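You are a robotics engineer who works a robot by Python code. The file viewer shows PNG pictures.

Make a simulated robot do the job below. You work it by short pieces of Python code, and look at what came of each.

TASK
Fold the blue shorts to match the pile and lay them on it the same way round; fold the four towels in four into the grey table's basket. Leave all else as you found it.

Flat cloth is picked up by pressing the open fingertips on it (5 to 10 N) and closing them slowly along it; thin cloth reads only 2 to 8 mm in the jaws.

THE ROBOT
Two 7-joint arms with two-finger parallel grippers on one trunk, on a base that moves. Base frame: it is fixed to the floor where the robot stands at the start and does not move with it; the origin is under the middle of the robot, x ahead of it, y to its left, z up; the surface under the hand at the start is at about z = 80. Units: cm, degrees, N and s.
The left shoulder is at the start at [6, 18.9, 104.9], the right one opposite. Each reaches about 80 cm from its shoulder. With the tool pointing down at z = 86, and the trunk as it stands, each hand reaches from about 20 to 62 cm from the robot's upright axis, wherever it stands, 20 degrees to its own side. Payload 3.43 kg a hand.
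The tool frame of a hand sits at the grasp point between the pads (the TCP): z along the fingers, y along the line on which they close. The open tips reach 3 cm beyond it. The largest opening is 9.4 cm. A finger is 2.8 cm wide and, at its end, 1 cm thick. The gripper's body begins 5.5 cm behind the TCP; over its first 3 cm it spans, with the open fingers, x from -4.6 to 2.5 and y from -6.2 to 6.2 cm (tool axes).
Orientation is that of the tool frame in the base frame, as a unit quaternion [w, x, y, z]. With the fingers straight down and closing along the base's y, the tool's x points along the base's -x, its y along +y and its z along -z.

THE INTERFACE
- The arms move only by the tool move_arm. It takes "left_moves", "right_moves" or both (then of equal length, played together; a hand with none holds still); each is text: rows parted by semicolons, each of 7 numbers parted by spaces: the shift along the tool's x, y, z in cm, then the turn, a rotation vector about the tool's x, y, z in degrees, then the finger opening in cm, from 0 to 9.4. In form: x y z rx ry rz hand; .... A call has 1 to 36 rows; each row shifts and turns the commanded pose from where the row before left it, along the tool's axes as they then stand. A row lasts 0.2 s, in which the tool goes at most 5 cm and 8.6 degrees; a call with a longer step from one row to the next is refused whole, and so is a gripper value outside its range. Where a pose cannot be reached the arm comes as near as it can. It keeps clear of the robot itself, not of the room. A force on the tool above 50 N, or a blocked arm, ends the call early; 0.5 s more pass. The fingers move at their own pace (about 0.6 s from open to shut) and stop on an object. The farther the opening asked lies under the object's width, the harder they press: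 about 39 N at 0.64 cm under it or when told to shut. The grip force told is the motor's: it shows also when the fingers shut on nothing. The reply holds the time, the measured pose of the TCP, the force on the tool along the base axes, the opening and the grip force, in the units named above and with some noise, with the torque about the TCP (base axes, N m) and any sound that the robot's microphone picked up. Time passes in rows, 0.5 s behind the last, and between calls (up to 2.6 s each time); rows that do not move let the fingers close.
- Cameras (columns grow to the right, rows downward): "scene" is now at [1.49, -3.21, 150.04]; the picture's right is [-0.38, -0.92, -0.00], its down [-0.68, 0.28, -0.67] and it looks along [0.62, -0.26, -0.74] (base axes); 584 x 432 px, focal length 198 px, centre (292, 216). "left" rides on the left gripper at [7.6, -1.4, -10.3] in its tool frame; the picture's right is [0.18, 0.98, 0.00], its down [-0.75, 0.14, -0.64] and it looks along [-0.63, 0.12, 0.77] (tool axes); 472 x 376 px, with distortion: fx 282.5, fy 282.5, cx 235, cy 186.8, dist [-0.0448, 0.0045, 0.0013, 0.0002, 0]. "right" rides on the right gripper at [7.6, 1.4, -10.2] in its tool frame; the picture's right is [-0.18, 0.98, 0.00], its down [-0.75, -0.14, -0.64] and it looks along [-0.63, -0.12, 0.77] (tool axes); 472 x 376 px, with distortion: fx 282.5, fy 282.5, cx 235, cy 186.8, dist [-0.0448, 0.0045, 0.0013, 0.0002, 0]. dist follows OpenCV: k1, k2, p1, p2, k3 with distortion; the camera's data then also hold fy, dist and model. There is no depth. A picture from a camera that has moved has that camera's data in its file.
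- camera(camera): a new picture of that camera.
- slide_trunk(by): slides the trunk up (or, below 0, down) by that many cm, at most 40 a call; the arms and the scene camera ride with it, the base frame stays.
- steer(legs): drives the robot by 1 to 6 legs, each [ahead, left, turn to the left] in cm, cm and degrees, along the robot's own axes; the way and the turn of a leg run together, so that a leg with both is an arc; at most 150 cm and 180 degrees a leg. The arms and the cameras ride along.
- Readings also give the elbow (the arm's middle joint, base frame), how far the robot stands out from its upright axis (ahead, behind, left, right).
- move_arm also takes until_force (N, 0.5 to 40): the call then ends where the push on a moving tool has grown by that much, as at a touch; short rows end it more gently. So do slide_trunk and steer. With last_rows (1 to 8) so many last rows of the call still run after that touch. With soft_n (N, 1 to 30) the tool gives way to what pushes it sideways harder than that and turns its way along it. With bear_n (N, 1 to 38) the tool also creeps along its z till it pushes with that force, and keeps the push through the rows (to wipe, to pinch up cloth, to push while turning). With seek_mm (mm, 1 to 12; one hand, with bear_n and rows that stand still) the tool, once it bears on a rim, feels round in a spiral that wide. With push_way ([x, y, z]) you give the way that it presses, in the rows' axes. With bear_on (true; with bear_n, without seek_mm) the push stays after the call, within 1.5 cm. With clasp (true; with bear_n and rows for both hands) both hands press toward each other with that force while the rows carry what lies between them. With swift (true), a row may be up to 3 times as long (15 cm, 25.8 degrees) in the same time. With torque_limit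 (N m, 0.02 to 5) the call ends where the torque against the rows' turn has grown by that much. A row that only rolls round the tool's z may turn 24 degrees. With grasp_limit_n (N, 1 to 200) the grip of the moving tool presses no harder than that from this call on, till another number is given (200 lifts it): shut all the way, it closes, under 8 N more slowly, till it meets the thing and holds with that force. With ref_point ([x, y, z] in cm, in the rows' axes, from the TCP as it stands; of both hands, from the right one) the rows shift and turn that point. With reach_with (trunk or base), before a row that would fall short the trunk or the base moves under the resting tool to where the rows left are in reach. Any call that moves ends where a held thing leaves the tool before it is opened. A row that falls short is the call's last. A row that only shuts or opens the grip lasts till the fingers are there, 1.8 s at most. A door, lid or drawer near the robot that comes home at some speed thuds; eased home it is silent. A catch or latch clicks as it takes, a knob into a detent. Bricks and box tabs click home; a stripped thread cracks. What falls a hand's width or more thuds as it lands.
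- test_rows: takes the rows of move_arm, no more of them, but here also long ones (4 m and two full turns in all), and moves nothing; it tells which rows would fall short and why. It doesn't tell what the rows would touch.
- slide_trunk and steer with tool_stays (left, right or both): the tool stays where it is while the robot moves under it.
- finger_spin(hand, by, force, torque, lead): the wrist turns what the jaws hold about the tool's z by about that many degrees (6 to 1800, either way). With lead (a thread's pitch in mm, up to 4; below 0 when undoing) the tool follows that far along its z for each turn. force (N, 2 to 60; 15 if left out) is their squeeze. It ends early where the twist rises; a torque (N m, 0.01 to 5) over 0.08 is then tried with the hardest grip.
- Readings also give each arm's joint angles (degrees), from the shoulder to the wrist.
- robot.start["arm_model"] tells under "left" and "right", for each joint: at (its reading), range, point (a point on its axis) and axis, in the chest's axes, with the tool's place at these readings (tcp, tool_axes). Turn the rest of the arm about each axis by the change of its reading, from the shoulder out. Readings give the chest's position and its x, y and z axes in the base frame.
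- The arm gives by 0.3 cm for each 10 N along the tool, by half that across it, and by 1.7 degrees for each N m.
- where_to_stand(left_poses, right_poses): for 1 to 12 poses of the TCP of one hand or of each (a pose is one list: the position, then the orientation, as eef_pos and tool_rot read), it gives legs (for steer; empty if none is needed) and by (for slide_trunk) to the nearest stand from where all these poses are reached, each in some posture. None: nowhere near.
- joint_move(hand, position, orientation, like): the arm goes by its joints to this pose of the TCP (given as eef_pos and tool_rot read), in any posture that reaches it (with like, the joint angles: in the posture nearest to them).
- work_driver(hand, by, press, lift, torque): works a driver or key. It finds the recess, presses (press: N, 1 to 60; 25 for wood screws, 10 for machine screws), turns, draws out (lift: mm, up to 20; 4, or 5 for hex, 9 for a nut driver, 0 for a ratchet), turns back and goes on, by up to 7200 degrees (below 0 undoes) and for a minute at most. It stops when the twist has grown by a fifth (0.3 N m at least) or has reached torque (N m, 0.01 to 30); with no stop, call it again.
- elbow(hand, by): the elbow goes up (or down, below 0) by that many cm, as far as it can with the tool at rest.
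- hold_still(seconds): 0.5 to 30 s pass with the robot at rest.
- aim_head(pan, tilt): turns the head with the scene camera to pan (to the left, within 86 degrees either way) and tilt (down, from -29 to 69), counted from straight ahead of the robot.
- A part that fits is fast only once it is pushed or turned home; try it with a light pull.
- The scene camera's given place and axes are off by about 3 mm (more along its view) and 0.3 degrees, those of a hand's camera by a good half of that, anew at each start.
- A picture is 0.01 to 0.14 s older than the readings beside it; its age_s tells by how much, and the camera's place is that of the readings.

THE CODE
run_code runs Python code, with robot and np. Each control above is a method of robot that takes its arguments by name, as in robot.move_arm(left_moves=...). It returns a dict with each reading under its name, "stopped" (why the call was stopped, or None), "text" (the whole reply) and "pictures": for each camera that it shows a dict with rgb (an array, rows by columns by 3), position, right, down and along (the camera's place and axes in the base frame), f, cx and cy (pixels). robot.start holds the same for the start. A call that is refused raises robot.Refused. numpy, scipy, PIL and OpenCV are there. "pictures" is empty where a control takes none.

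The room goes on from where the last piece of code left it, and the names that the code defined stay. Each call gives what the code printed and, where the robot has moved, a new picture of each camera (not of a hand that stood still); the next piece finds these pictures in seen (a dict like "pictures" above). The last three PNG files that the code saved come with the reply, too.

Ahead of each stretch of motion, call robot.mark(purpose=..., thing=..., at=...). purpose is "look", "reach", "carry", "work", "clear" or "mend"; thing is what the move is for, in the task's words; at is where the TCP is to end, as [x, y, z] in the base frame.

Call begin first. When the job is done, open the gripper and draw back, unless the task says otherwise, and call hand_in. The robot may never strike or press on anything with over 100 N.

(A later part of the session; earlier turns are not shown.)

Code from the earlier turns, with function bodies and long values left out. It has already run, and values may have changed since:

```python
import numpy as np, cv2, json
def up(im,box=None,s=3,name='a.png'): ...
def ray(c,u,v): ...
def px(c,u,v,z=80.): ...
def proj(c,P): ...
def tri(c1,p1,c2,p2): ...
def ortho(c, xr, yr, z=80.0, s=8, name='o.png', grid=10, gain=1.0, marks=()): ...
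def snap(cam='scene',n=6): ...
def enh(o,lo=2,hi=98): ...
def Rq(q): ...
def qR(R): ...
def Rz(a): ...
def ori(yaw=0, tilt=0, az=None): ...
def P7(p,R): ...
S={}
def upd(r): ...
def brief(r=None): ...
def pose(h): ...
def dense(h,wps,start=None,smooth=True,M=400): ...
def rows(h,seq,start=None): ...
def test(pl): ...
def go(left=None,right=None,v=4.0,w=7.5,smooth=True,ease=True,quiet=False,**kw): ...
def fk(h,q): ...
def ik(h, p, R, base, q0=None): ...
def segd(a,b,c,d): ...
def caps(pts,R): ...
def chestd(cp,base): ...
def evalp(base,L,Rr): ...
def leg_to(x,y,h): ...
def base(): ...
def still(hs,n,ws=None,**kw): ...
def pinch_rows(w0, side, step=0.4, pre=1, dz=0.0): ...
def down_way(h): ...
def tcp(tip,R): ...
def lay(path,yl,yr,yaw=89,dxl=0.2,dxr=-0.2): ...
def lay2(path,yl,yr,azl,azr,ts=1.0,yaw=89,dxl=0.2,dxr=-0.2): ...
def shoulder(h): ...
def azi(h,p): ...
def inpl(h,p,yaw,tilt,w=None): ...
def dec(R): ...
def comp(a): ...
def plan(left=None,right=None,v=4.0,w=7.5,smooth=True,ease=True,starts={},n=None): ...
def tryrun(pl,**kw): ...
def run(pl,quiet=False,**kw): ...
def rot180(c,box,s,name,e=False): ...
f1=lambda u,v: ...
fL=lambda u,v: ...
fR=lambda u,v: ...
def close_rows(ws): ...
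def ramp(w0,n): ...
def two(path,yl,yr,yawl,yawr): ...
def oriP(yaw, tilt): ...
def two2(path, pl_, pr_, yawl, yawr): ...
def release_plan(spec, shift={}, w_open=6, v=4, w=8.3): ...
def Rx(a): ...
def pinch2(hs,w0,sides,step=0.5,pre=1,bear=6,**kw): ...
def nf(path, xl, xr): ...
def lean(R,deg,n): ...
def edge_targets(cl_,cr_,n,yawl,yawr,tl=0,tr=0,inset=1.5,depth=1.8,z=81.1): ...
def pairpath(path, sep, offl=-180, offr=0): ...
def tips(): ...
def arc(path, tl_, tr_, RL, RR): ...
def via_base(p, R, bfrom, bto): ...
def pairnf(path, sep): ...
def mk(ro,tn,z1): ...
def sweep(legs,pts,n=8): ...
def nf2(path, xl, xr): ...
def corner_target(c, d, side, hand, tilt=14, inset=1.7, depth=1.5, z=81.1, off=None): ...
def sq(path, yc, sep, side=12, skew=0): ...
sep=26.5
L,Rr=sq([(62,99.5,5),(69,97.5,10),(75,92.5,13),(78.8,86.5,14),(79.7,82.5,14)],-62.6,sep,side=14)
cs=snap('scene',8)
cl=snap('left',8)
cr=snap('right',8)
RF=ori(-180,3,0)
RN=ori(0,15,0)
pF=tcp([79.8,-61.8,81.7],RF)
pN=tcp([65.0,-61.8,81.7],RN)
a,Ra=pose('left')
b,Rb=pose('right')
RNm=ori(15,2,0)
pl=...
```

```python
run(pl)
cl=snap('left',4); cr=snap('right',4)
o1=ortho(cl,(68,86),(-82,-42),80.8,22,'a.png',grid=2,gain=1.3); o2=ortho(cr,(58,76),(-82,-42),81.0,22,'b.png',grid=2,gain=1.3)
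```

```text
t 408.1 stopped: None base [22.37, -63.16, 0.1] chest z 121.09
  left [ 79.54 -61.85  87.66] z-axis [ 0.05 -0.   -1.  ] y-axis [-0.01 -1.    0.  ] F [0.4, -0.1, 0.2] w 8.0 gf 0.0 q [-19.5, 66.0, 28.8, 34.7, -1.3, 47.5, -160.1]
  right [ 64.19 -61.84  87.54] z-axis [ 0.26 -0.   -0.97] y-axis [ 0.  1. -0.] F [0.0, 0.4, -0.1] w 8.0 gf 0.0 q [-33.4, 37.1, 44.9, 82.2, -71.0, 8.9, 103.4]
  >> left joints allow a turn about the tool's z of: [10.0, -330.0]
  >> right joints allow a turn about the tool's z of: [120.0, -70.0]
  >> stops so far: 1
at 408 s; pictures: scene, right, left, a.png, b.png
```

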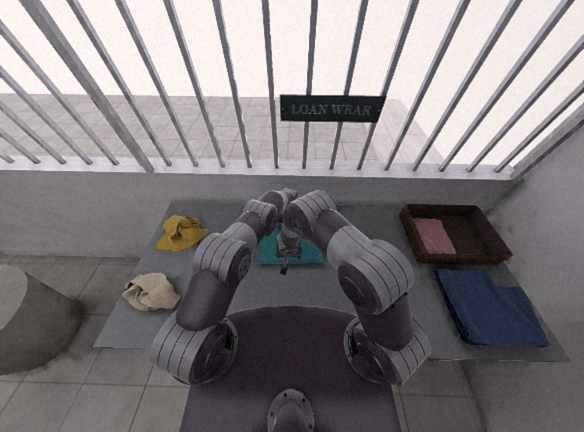

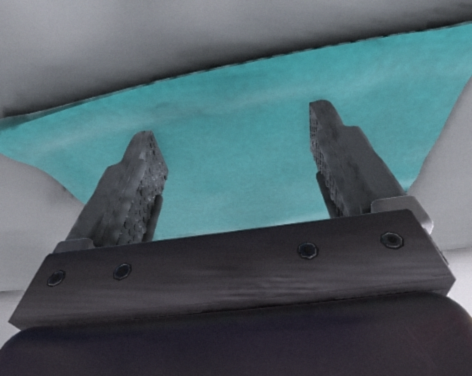

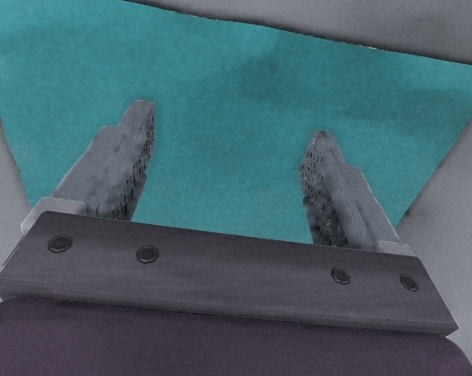

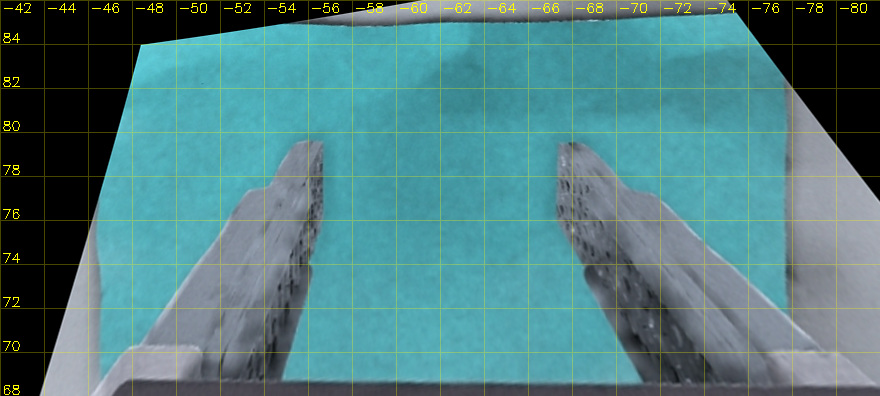

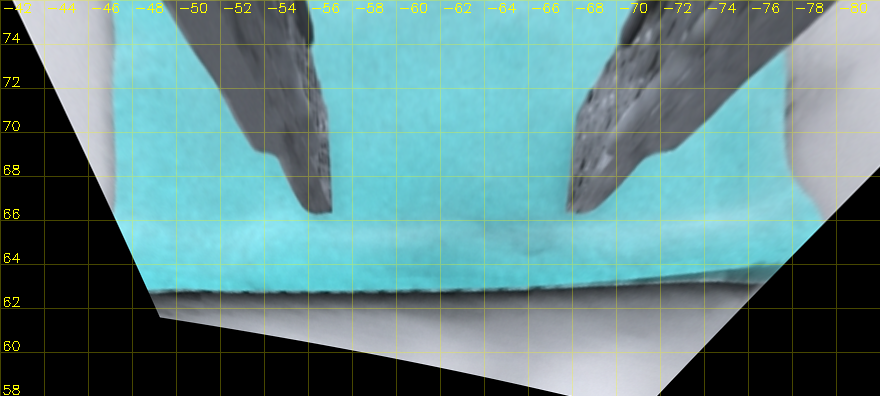

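```python
robot.mark(purpose='mend',thing='teal towel',at=[83.5,-76.5,87])
r=upd(robot.steer(legs=[leg_to(28.5,-63.1,0)]))
T=edge_targets((85.0,-47.0),(85.5,-77.3),(-1,0),-90,90,15,15,inset=1.7,depth=1.3,z=81.3)
pL,RL,sL=T['left']; pR,RR,sR=T['right']
a,Ra=pose('left'); b,Rb=pose('right')
pl=plan(left=[(a+[-0.5,4,1.5],ori(-160,3,0),7),(pL+[0,0,3],RL,4.0)],right=[(b+[1.5,-5,2],ori(25,5,25),7),(pR+[0,0,3],RR,4.0)])
tryrun(pl)
```

```text
t 413.2 stopped: None base [27.85, -62.89, 0.1] chest z 120.33
  left [ 83.87 -47.98  87.12] z-axis [-0.05 -0.26 -0.96] y-axis [ 1.    0.   -0.05] F [0.4, 0.3, 0.3] w 4.09 gf 0.0 q [1.6, 58.5, 35.3, 42.2, 20.2, 49.0, -105.2]
  right [ 84.31 -76.43  87.1 ] z-axis [-0.05  0.26 -0.96] y-axis [-1.    0.    0.05] F [0.2, 0.3, 0.7] w 4.0 gf 0.0 q [-0.1, 80.8, -15.1, 76.4, 22.2, 43.0, -106.5]
  >> left joints allow a turn about the tool's z of: [70.0, -280.0]
  >> right joints allow a turn about the tool's z of: [270.0, -60.0]
  >> stops so far: 1
at 413 s; pictures: scene, right, left
```

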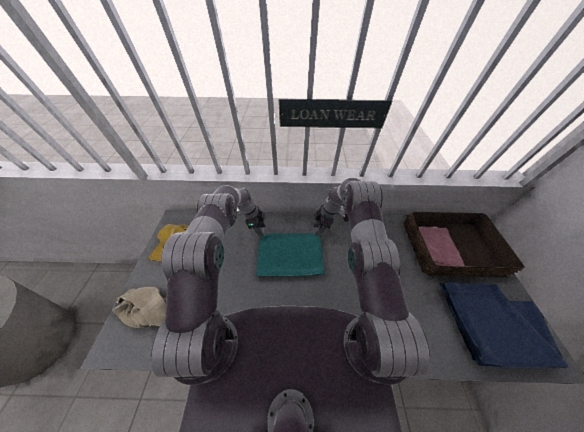

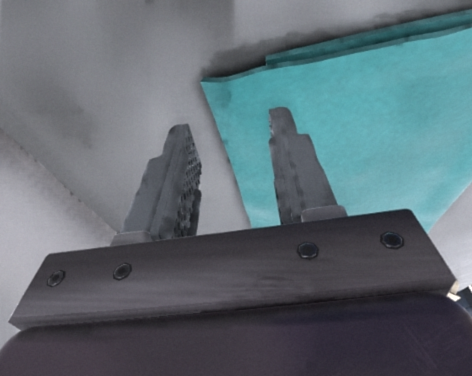

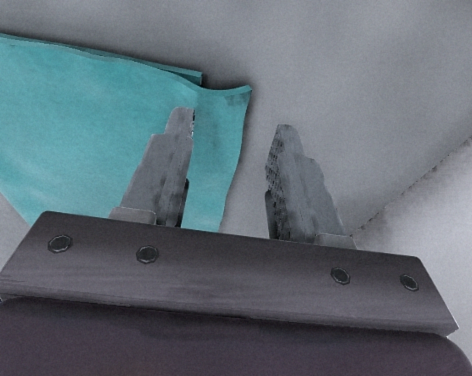

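```python
cl=seen['left']; cr=seen['right']
tL=px(cl,252,88,80.5); lL=px(cl,202,74,80.4); tR=px(cr,201,81,80.5); lR=px(cr,266,56,80.4); print(tL,lL,tR,lR)
T=edge_targets(tL,tR,(-1,0),-90,90,15,15,inset=1.7,depth=1.1,z=81.3)
pL,RL,sL=T['left']; pR,RR,sR=T['right']
robot.mark(purpose='mend',thing='teal towel',at=[float(x) for x in pR])
if tryrun(plan(left=[(pL,RL,3.6)],right=[(pR,RR,3.6)]),quiet=True):
    r=pinch2(['left','right'],3.6,[sL,sR],pre=5,bear=7)
tl_,tr_=tips(); print(tl_,tr_)
cl=snap('left',6); cr=snap('right',6)
up(np.clip(cl['rgb']*1.5,0,255).astype(np.uint8),(130,60,290,170),6,'a.png'); up(np.clip(cr['rgb']*1.5,0,255).astype(np.uint8),(170,60,330,170),6,'b.png')
```

```text
[ 84.38459721 -47.98306912  80.5       ] [ 81.33446753 -47.83754291  80.4       ] [ 85.44808154 -77.03219871  80.5       ] [ 81.56223147 -77.61516555  80.4       ]
t 416.9 stopped: None base [27.85, -62.89, 0.1] chest z 120.33
  left [ 82.1  -49.03  84.02] z-axis [-0.05 -0.26 -0.97] y-axis [ 1.   -0.   -0.05] F [1.5, 2.2, 6.8] w 0.37 gf 39.3 q [0.4, 59.9, 38.0, 42.9, 21.6, 44.4, -106.3]
  right [ 83.01 -76.01  83.86] z-axis [-0.05  0.26 -0.96] y-axis [-1.    0.    0.05] F [2.1, 0.2, 7.3] w 0.28 gf 38.8 q [-0.6, 82.9, -12.8, 76.6, 24.5, 38.5, -108.9]
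  >> left joints allow a turn about the tool's z of: [70.0, -280.0]
  >> right joints allow a turn about the tool's z of: [280.0, -60.0]
  >> stops so far: 1
[ 81.94661066 -49.79995798  81.12454901] [ 82.86970634 -75.23530055  80.96514967]
at 417 s; pictures: scene, right, left, a.png, b.png
```

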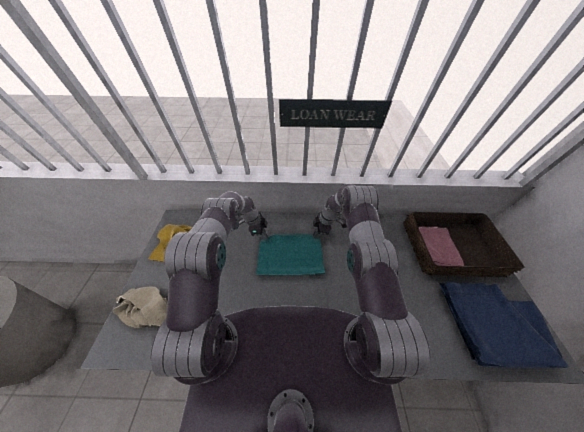

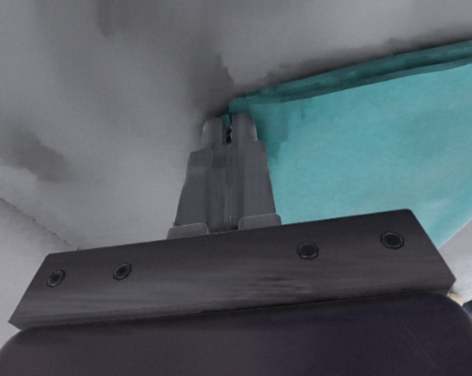

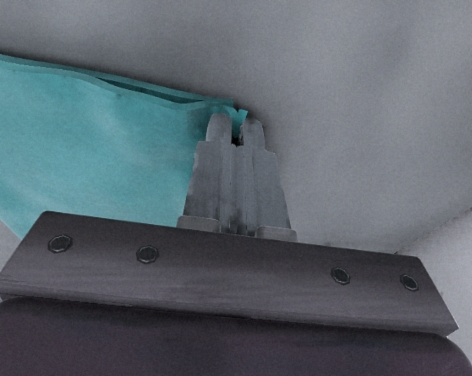

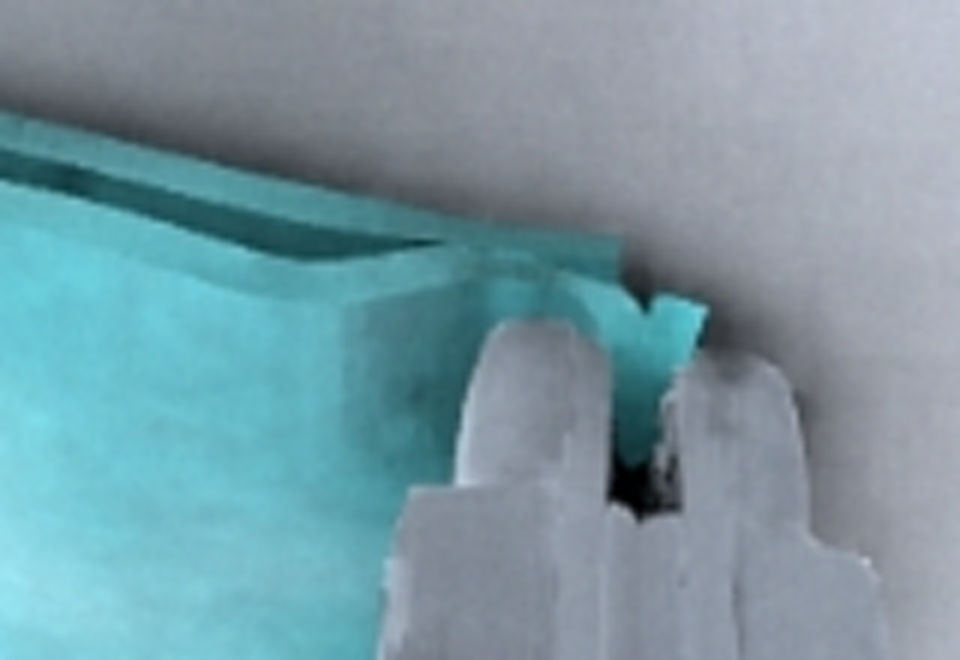

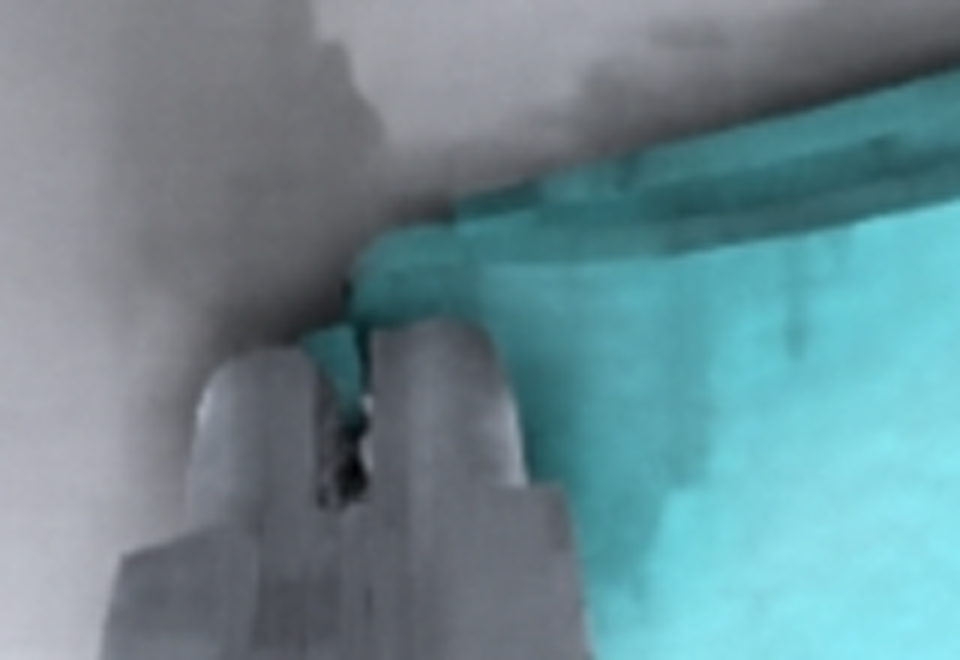

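```python
sep=25.6; yc=-62.6
L,Rr=sq([(80.5,88,0,-0.8),(74.5,96,2,-0.6),(65.5,100.4,-4,-0.3),(58.8,99.8,-12,0),(57.3,97,-14,0)],yc,sep,side=15)
p1=plan(left=L,right=Rr,v=3.8)
st={h:(p1[h][-1][0],p1[h][-1][1]) for h in p1}
L,Rr=sq([(63,98,-7),(70,95.7,-2),(75.5,90.8,-1),(78.4,85.3,-2),(78.95,81.9,-3)],yc-0.1,sep,side=15)
p2=plan(left=L,right=Rr,v=3.4,starts=st)
pl={h:p1[h]+[p1[h][-1]]+p2[h] for h in p1}
robot.mark(purpose='mend',thing='teal towel',at=[float(x) for x in Rr[-1][0]])
tryrun(pl)
cs=snap('scene',8); ortho(cs,(50,95),(-85,-40),80.8,18,'o.png',grid=5,gain=1.6)
```

```text
t 422.4 stopped: None base [27.85, -62.89, 0.1] chest z 120.12
  left [ 79.03 -49.21  84.54] z-axis [-0.05 -0.26 -0.96] y-axis [ 1.   -0.   -0.06] F [0.4, 0.5, 0.8] w 0.37 gf 39.0 q [0.3, 51.8, 43.2, 51.7, 24.6, 39.2, -110.1]
  right [ 79.   -76.25  84.59] z-axis [-0.05  0.26 -0.96] y-axis [-1.    0.    0.06] F [0.2, 0.7, 1.6] w 0.25 gf 39.5 q [-0.4, 75.2, -9.7, 89.8, 29.8, 31.1, -115.6]
  >> left joints allow a turn about the tool's z of: [60.0, -280.0]
  >> right joints allow a turn about the tool's z of: [280.0, -50.0]
  >> stops so far: 1
at 422 s; pictures: scene, right, left, o.png
```

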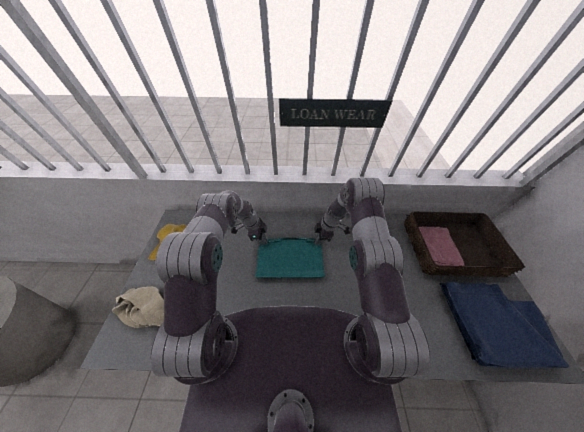

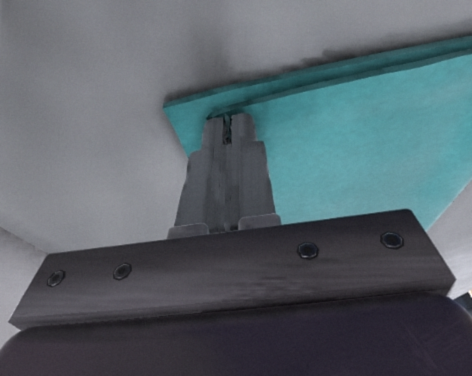

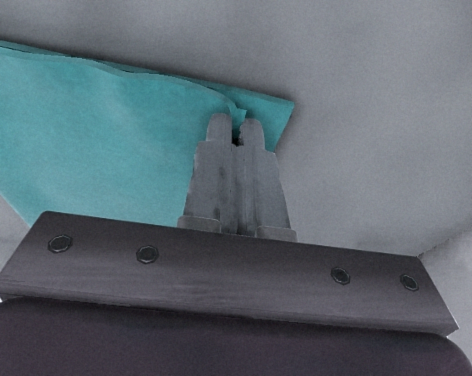

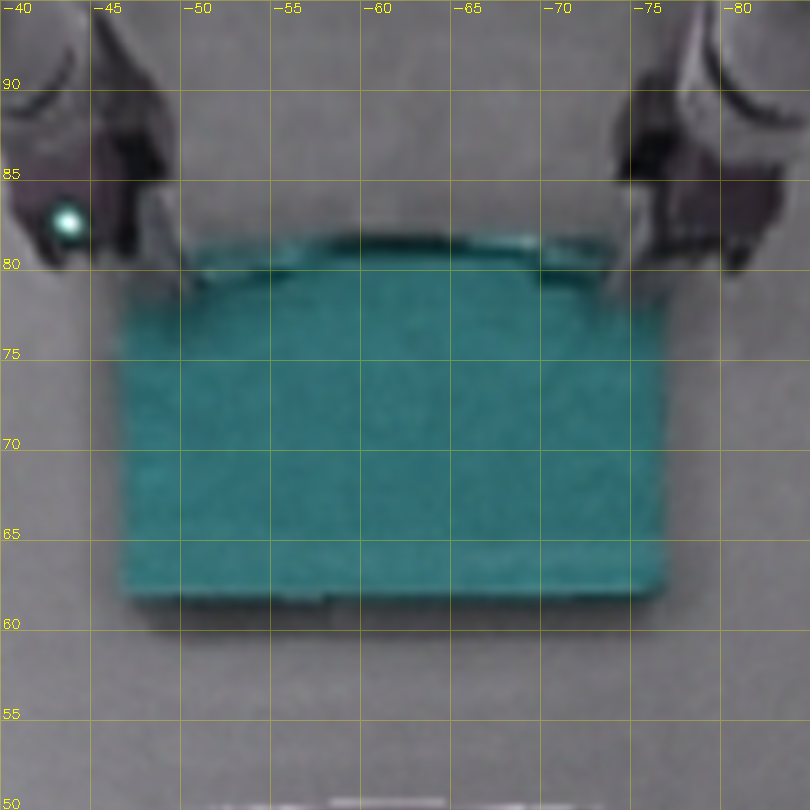

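```python
RF=ori(-180,-5,0); RN=ori(0,7,0)
pF=tcp([79.2,-61.6,81.7],RF); pN=tcp([64.0,-61.6,81.7],RN)
print(np.round(ik('right',pN,RN,base())[0]))
robot.mark(purpose='reach',thing='teal towel',at=[float(x) for x in pN+[0,0,3]])
a,Ra=pose('left'); b,Rb=pose('right')
RNm=ori(15,-4,0)
pl=release_plan({'left':[(a+[1.0,1.0,4.5],Ra,5),(pF+[1,3,7],ori(-168,-3,0),8),(pF+[0,0,3],RF,8)],
                 'right':[(b+[1.0,-1.0,4.5],Rb,5),(pN+[-1.0,-4,7],RNm,8),(pN+[0,0,3],RN,8)]},w_open=4.0,shift={'left':[1.2,0,0.6],'right':[1.2,0,0.6]})
if tryrun(pl):
    cl=snap('left',4); cr=snap('right',4)
    o1=ortho(cl,(68,86),(-82,-42),80.8,22,'a.png',grid=2,gain=1.3); o2=ortho(cr,(58,76),(-82,-42),81.0,22,'b.png',grid=2,gain=1.3)
```

```text
[-37.  28.  64.  73. -23.  10.  60.]
t 431.9 stopped: None base [27.85, -62.89, 0.1] chest z 120.12
  left [ 79.44 -61.59  87.64] z-axis [-0.08  0.   -1.  ] y-axis [ 0.01 -1.   -0.  ] F [0.5, 0.3, 0.5] w 7.97 gf 0.1 q [-20.6, 55.4, 35.4, 45.9, 2.0, 47.7, -160.4]
  right [ 63.61 -61.59  87.69] z-axis [ 0.12  0.   -0.99] y-axis [-0.01  1.    0.  ] F [0.2, 0.1, 0.3] w 7.94 gf 0.0 q [-37.1, 35.7, 37.9, 96.6, -47.5, 5.8, 83.9]
  >> left joints allow a turn about the tool's z of: [10.0, -330.0]
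  >> right joints allow a turn about the tool's z of: [120.0, -50.0]
  >> stops so far: 1
at 432 s; pictures: scene, right, left, a.png, b.png
```

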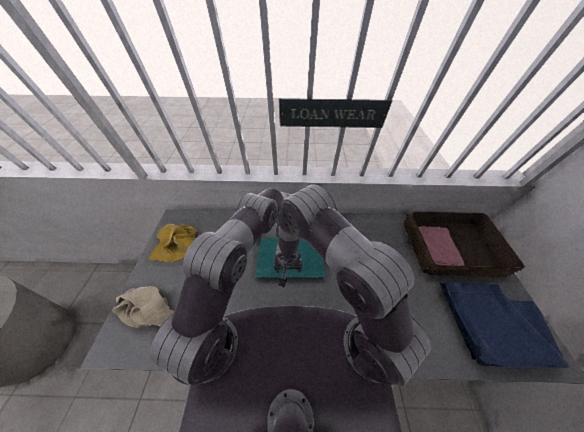

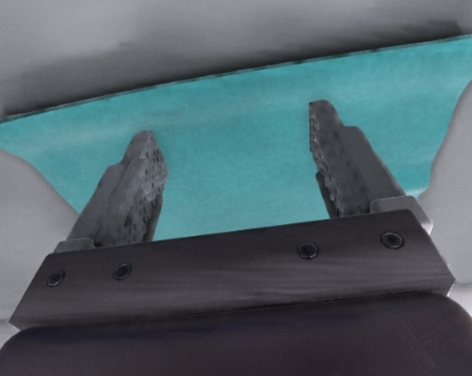

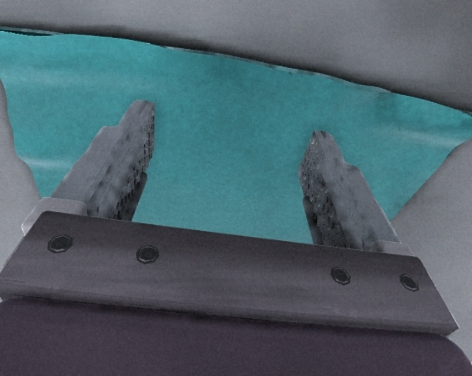

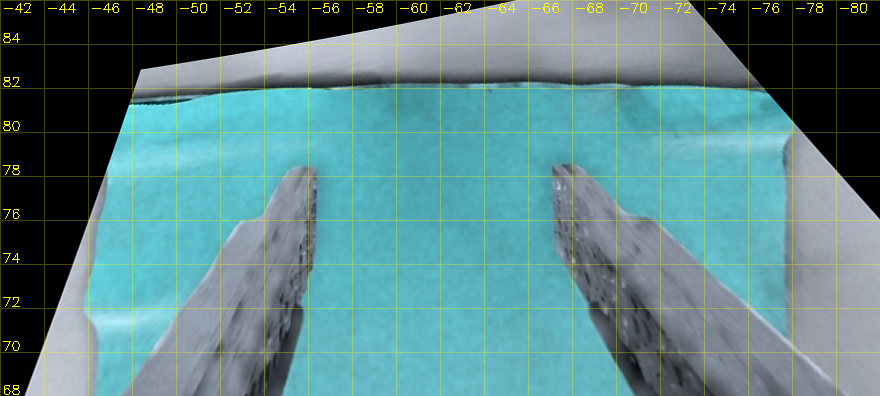

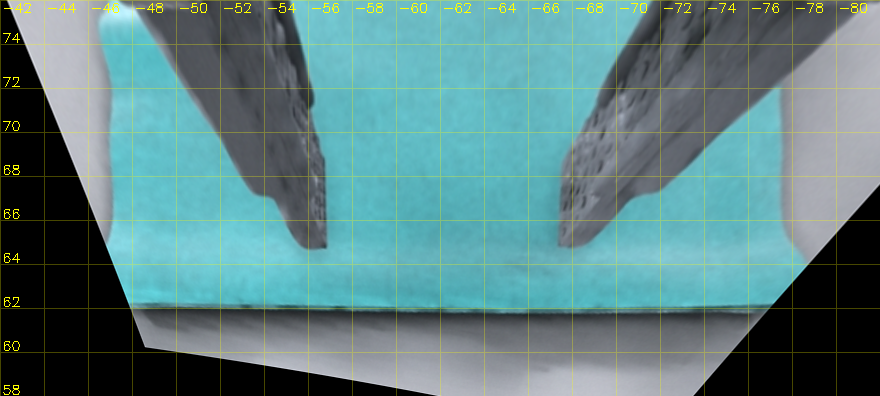

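```python
RF=ori(-180,-7,0); RN=ori(0,3,0)
pF=tcp([79.7,-61.5,81.8],RF); pN=tcp([64.2,-61.5,81.8],RN)
robot.mark(purpose='work',thing='teal towel',at=[float(x) for x in pN-[0,0,0.7]])
if tryrun(plan(left=[(pF,RF,8)],right=[(pN,RN,8)],v=2),quiet=True):
    r=pinch2(['left','right'],8,[0,0],pre=6,bear=7); print(tips())
```

```text
left hand would fall short: row 2 (row 2: the arm would meet the other arm; short by 0.8 cm and 1.0 degrees; another posture of the arm reaches the last pose; with reach_with the robot looks for a place from which the rows are in reach)
at 432 s; pictures: scene
```

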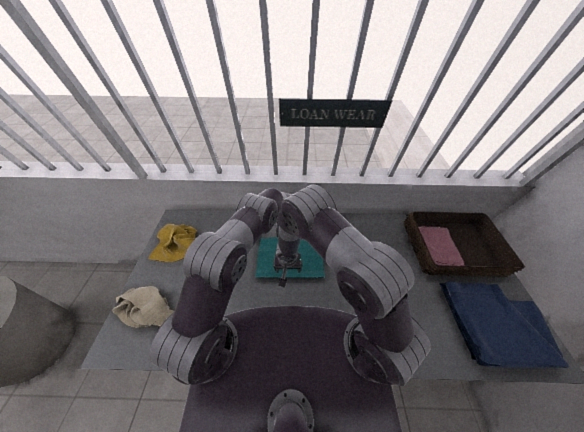

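```python
RF=ori(-180,-7,0); RN=ori(0,6,0)
pF=tcp([79.8,-61.5,81.8],RF); pN=tcp([64.0,-61.5,81.8],RN)
if tryrun(plan(left=[(pF,RF,8)],right=[(pN,RN,8)],v=2)):
    r=pinch2(['left','right'],8,[0,0],pre=6,bear=7); print(tips())
```

```text
t 433.2 stopped: None base [27.85, -62.89, 0.1] chest z 120.16
  left [ 80.15 -61.53  84.77] z-axis [-0.12 -0.   -0.99] y-axis [-0.01 -1.    0.  ] F [0.2, 0.7, 0.2] w 7.97 gf 0.0 q [-19.8, 65.5, 28.0, 42.6, 3.4, 50.4, -163.0]
  right [ 63.67 -61.55  84.71] z-axis [ 0.1   0.   -0.99] y-axis [0. 1. 0.] F [0.1, 0.1, 0.4] w 7.94 gf 0.1 q [-36.7, 40.8, 39.4, 91.5, -47.5, 5.0, 84.0]
  >> left joints allow a turn about the tool's z of: [10.0, -330.0]
  >> right joints allow a turn about the tool's z of: [120.0, -30.0]
  >> stops so far: 1
t 438.3 stopped: None base [27.85, -62.89, 0.1] chest z 120.16
  left [ 80.08 -61.57  84.21] z-axis [-0.12 -0.   -0.99] y-axis [-0. -1.  0.] F [-1.7, -0.7, 9.3] w 1.21 gf 36.7 q [-19.8, 67.1, 27.3, 41.7, 3.3, 50.6, -162.8]
  right [ 63.7  -61.5   83.93] z-axis [ 0.11 -0.01 -0.99] y-axis [ 0.    1.   -0.01] F [1.2, 0.2, 7.9] w 1.08 gf 39.0 q [-36.8, 41.8, 40.8, 89.1, -47.6, 5.3, 84.3]
  >> left joints allow a turn about the tool's z of: [10.0, -330.0]
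  >> right joints allow a turn about the tool's z of: [120.0, -40.0]
  >> stops so far: 1
[array([ 79.70867742, -61.57524477,  81.23307339]), array([ 64.01740373, -61.51828501,  80.94689415])]
at 438 s; pictures: scene, right, left
```

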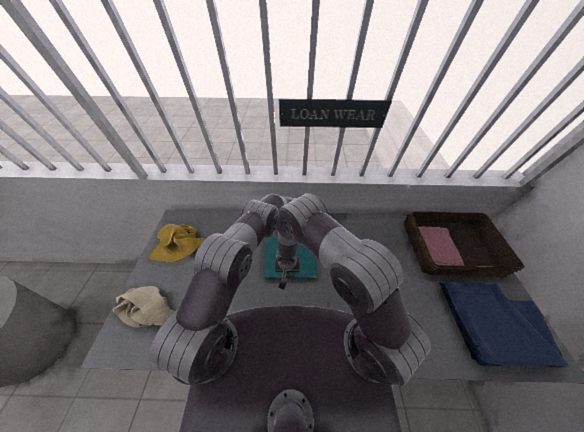

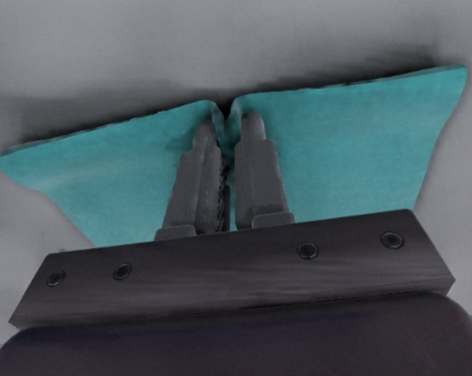

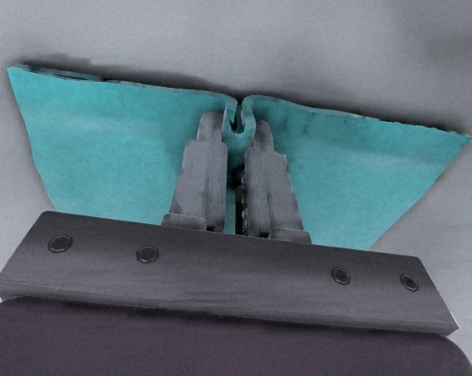

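```python
tl_,tr_=tips(); sep=np.linalg.norm((tl_-tr_)[:2]); xl,xr=tl_[0],tr_[0]
L,Rr=nf2([(-61.5,87,-6,6,0,0,0),(-61.5,96,0,10,0,0,4),(-61.5,105,9,20,0,0,9)],xl,xr)
pl=plan(left=L,right=Rr,v=4)
robot.mark(purpose='carry',thing='teal towel',at=[float(x) for x in Rr[-1][0]])
if tryrun(pl):
    B1=(21-(76.5-(xl+xr)/2),-127+(128-61.5),-50); print(B1)
    for f in (0,0.25,0.5,0.75,1):
        b0=base(); bb=[b0[i]+f*(B1[i]-b0[i]) for i in range(3)]+[b0[3]]
        print(f,np.round(ik('left',*L[-1],bb,q0=np.array(S['left_joint angles']))[0]),np.round(ik('right',*Rr[-1],bb)[0]))
```

```text
t 440.4 stopped: None base [27.85, -62.89, 0.1] chest z 120.16
  left [ 79.25 -61.36 107.65] z-axis [ 0.15  0.   -0.99] y-axis [ 0.15 -0.99  0.02] F [-1.5, 0.2, 0.0] w 1.08 gf 32.3 q [-22.5, 22.4, 34.2, 68.3, -4.5, 47.3, -146.0]
  right [ 63.21 -61.71 107.58] z-axis [ 0.34  0.   -0.94] y-axis [-0.  1.  0.] F [2.5, 0.6, -0.6] w 1.02 gf 38.8 q [-42.5, 11.8, 13.6, 124.5, -41.8, 20.1, 80.8]
  >> left joints allow a turn about the tool's z of: [20.0, -320.0]
  >> right joints allow a turn about the tool's z of: [100.0, -250.0]
  >> stops so far: 1
(np.float64(16.363040572261184), -60.5, -50)
0 [ -23.   22.   34.   68.   -5.   47. -145.] [-43.  -6.  43. 106. -32.  26.  71.]
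0.25 [  -9.   19.   36.   71.   -5.   45. -146.] [-48.   8.  33.  99. -27.  26.  58.]
0.5 [   5.   17.   37.   74.   -5.   44. -148.] [-53.  21.  25.  88. -19.  29.  44.]
0.75 [  21.   15.   38.   76.   -4.   43. -152.] [-60.  33.  19.  75. -13.  35.  32.]
1 [  38.   15.   38.   76.   -3.   43. -157.] [-67.  47.  11.  59.  -8.  44.  22.]
at 440 s; pictures: scene, right, left
```

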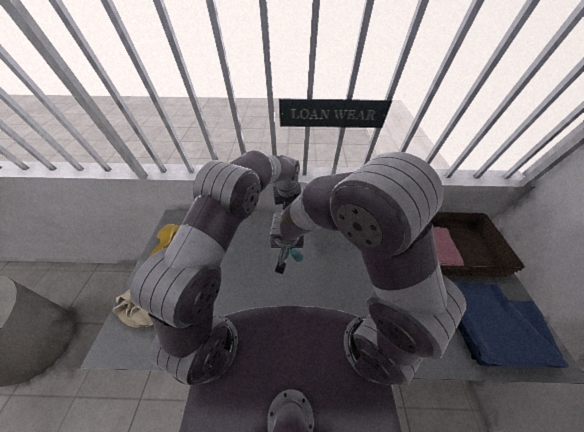

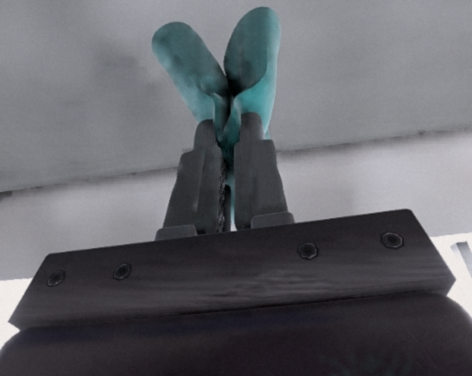

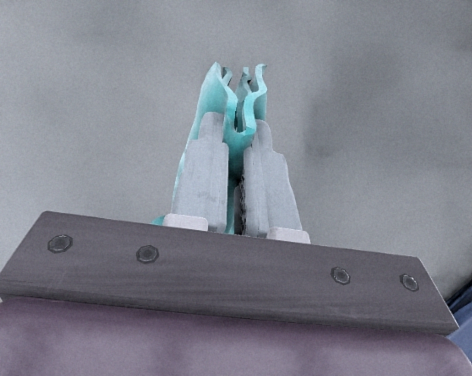

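```python
robot.mark(purpose='carry',thing='teal towel',at=[67.6,-128,107.6])
r=upd(robot.steer(legs=[leg_to(*B1)],tool_stays='both')); brief(); print(tips())
```

```text
t 448.3 stopped: None base [16.14, -60.62, -50.5] chest z 120.16
  left [ 79.19 -61.95 107.61] z-axis [ 0.15 -0.   -0.99] y-axis [ 0.15 -0.99  0.02] F [-2.1, -0.2, 1.0] w 1.08 gf 32.1 q [38.4, 15.1, 36.4, 78.2, -2.9, 41.8, -157.3]
  right [ 63.12 -62.05 107.55] z-axis [ 0.34 -0.   -0.94] y-axis [0.01 1.   0.  ] F [3.5, -0.1, -0.2] w 1.02 gf 39.3 q [-67.4, 52.9, -3.3, 70.4, -8.9, 40.8, 23.1]
  >> stops so far: 1
[array([ 79.64033643, -61.95248606, 104.64399411]), array([ 64.15435517, -62.05039643, 104.73395504])]
at 448 s; pictures: scene, right, left
```

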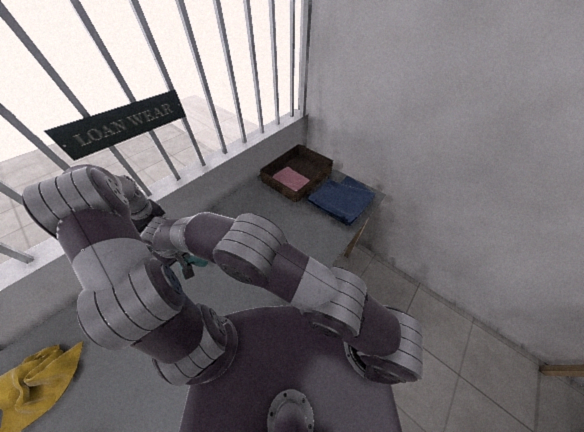

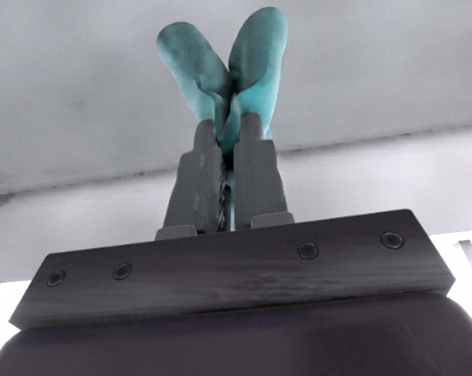

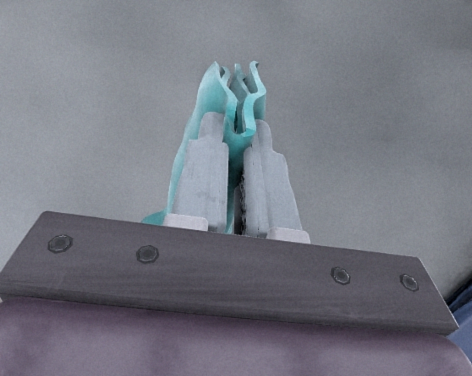

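```python
r=upd(robot.steer(legs=[leg_to(21,-127,-50.3)])); brief(); print(tips())
cl=snap('left',6); cr=snap('right',6)
ortho(cl,(58,95),(-165,-115),90.5,16,'a.png',grid=5,gain=1.5)
print(px(cr,175,30,93),px(cr,262,12,93),px(cl,216,64,93),px(cl,258,63,93))
```

```text
t 452.8 stopped: None base [21.28, -126.41, -50.1] chest z 120.14
  left [  83.51 -126.84  107.63] z-axis [ 0.15  0.   -0.99] y-axis [ 0.16 -0.99  0.02] F [-1.6, -0.1, 0.5] w 1.08 gf 32.1 q [38.5, 15.2, 36.3, 78.1, -2.7, 42.0, -157.5]
  right [  67.49 -127.17  107.57] z-axis [ 0.34  0.   -0.94] y-axis [-0.  1. -0.] F [2.5, 0.1, 0.1] w 1.02 gf 38.7 q [-67.5, 53.0, -3.4, 70.3, -9.0, 41.0, 23.3]
  >> stops so far: 1
[array([  83.94786395, -126.8347789 ,  104.66213075]), array([  68.5233706 , -127.16895089,  104.75359376])]
[  68.4550097  -131.23755002   93.        ] [  68.5051735  -124.46757005   93.        ] [  85.74657057 -125.29732523   93.        ] [  87.00387121 -128.66357067   93.        ]
at 453 s; pictures: scene, right, left, a.png
```

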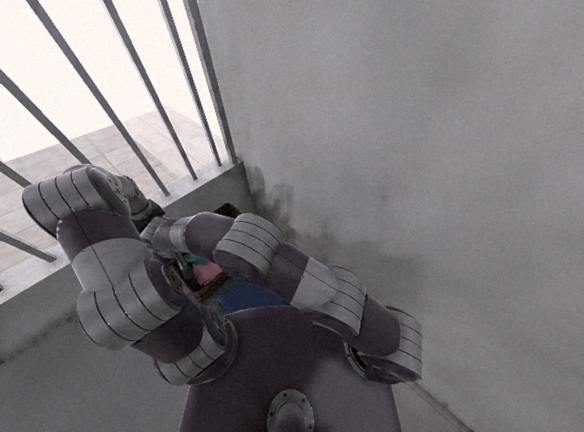

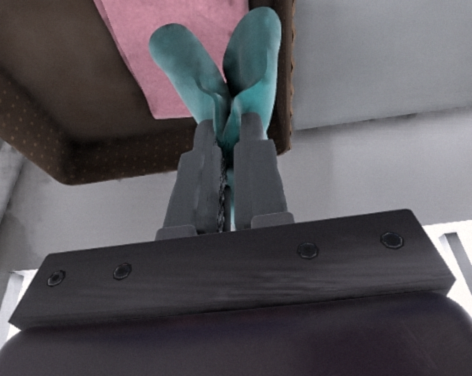

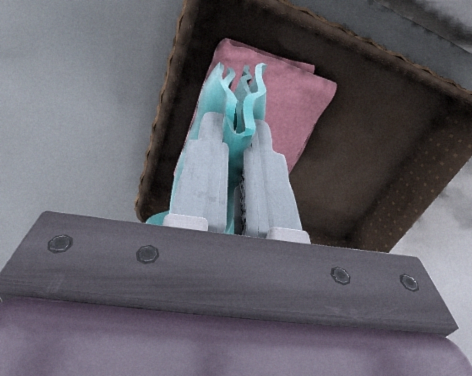

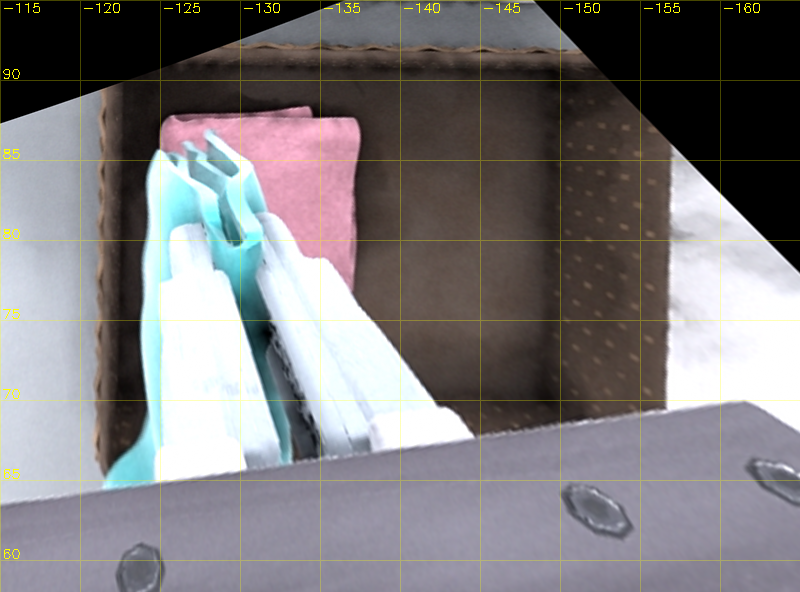

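```python
xl=84.3; xr=xl-15.4
L,Rr=nf2([(-128.3,98,7,20,0,0,8),(-130,94.0,5,19,0,0,7),(-135.5,92.7,5,19,0,0,4),(-141,91.0,5,18,0,0,2)],xl,xr)
robot.mark(purpose='carry',thing='teal towel',at=[68.2,-151.3,86.7])
tryrun(plan(left=L,right=Rr,v=3.5))
cl=snap('left',6); cr=snap('right',6)
up(cl['rgb'],None,2,'a.png'); up(cr['rgb'],None,2,'b.png')
```

```text
t 456.1 stopped: None base [21.27, -126.42, -50.1] chest z 120.14
  left [  83.97 -141.22   94.03] z-axis [ 0.09 -0.   -1.  ] y-axis [ 0.04 -1.    0.  ] F [-0.3, -0.3, 0.1] w 1.12 gf 32.6 q [22.2, 43.0, 33.9, 60.0, -3.8, 38.5, -147.2]
  right [  67.94 -141.25   93.87] z-axis [ 0.31 -0.   -0.95] y-axis [0. 1. 0.] F [1.1, 0.2, 0.2] w 1.02 gf 39.4 q [-52.1, 61.9, 4.2, 71.1, -1.7, 24.6, 3.7]
  >> left joints allow a turn about the tool's z of: [20.0, -320.0]
  >> right joints allow a turn about the tool's z of: [170.0, -170.0]
  >> stops so far: 1
at 456 s; pictures: scene, right, left, a.png, b.png
```

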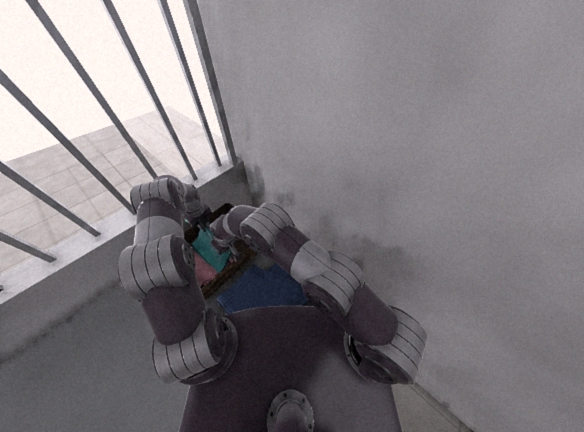

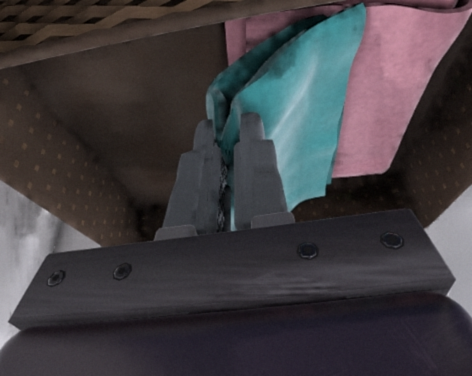

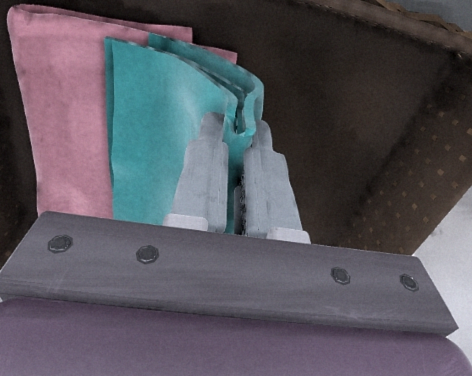

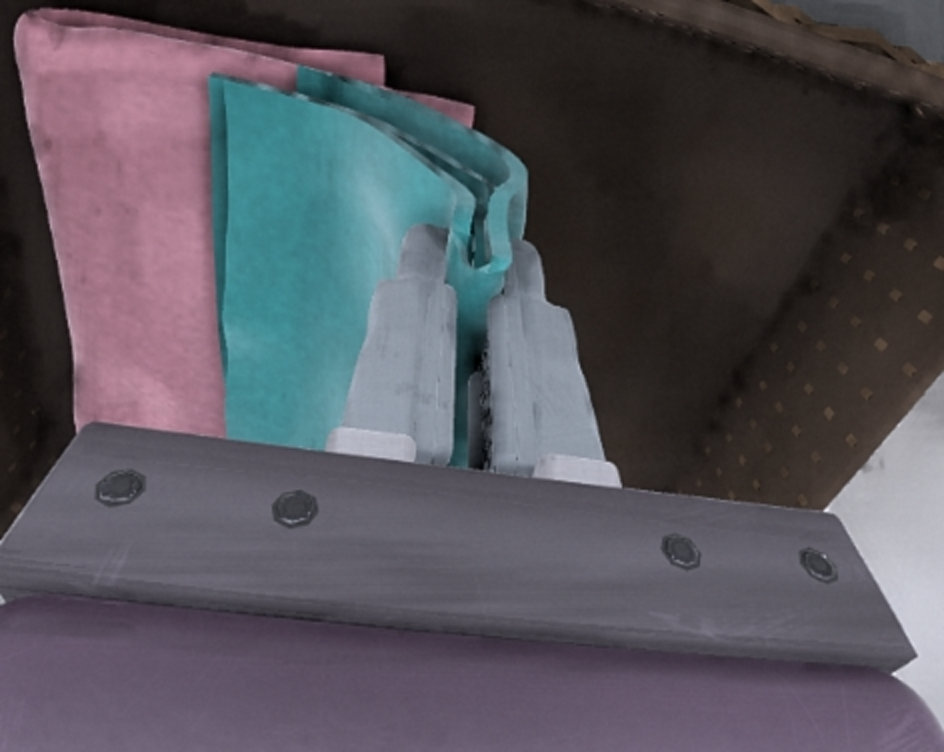

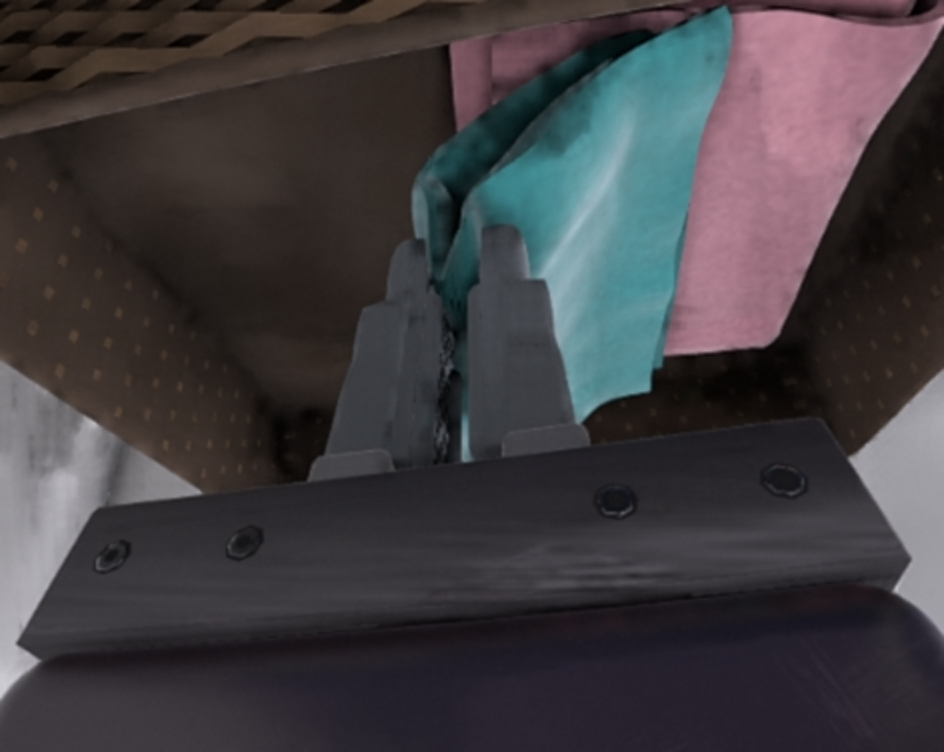

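```python
L,Rr=nf2([(-147.5,87.8,6,16,-8,-8,0),(-151.6,84.3,7,15,-10,-10,0)],xl,xr)
tryrun(plan(left=L,right=Rr,v=3))
cl=snap('left',6); cr=snap('right',6)
up(cl['rgb'],None,2,'a.png'); up(cr['rgb'],None,2,'b.png')
```

```text
t 457.8 stopped: None base [21.27, -126.42, -50.0] chest z 120.11
  left [  83.89 -152.1    87.16] z-axis [ 0.12  0.17 -0.98] y-axis [-0.01 -0.98 -0.17] F [0.0, 0.3, 0.1] w 1.08 gf 32.2 q [8.6, 83.9, -3.7, 47.3, -15.1, 54.6, -130.7]
  right [  68.11 -152.06   87.09] z-axis [ 0.26  0.17 -0.95] y-axis [-0.    0.99  0.17] F [0.8, 0.3, 0.3] w 1.02 gf 39.2 q [-36.7, 77.2, 2.1, 54.9, 22.5, 35.1, -29.4]
  >> left joints allow a turn about the tool's z of: [40.0, -300.0]
  >> right joints allow a turn about the tool's z of: [200.0, -140.0]
  >> stops so far: 1
at 458 s; pictures: scene, right, left, a.png, b.png
```

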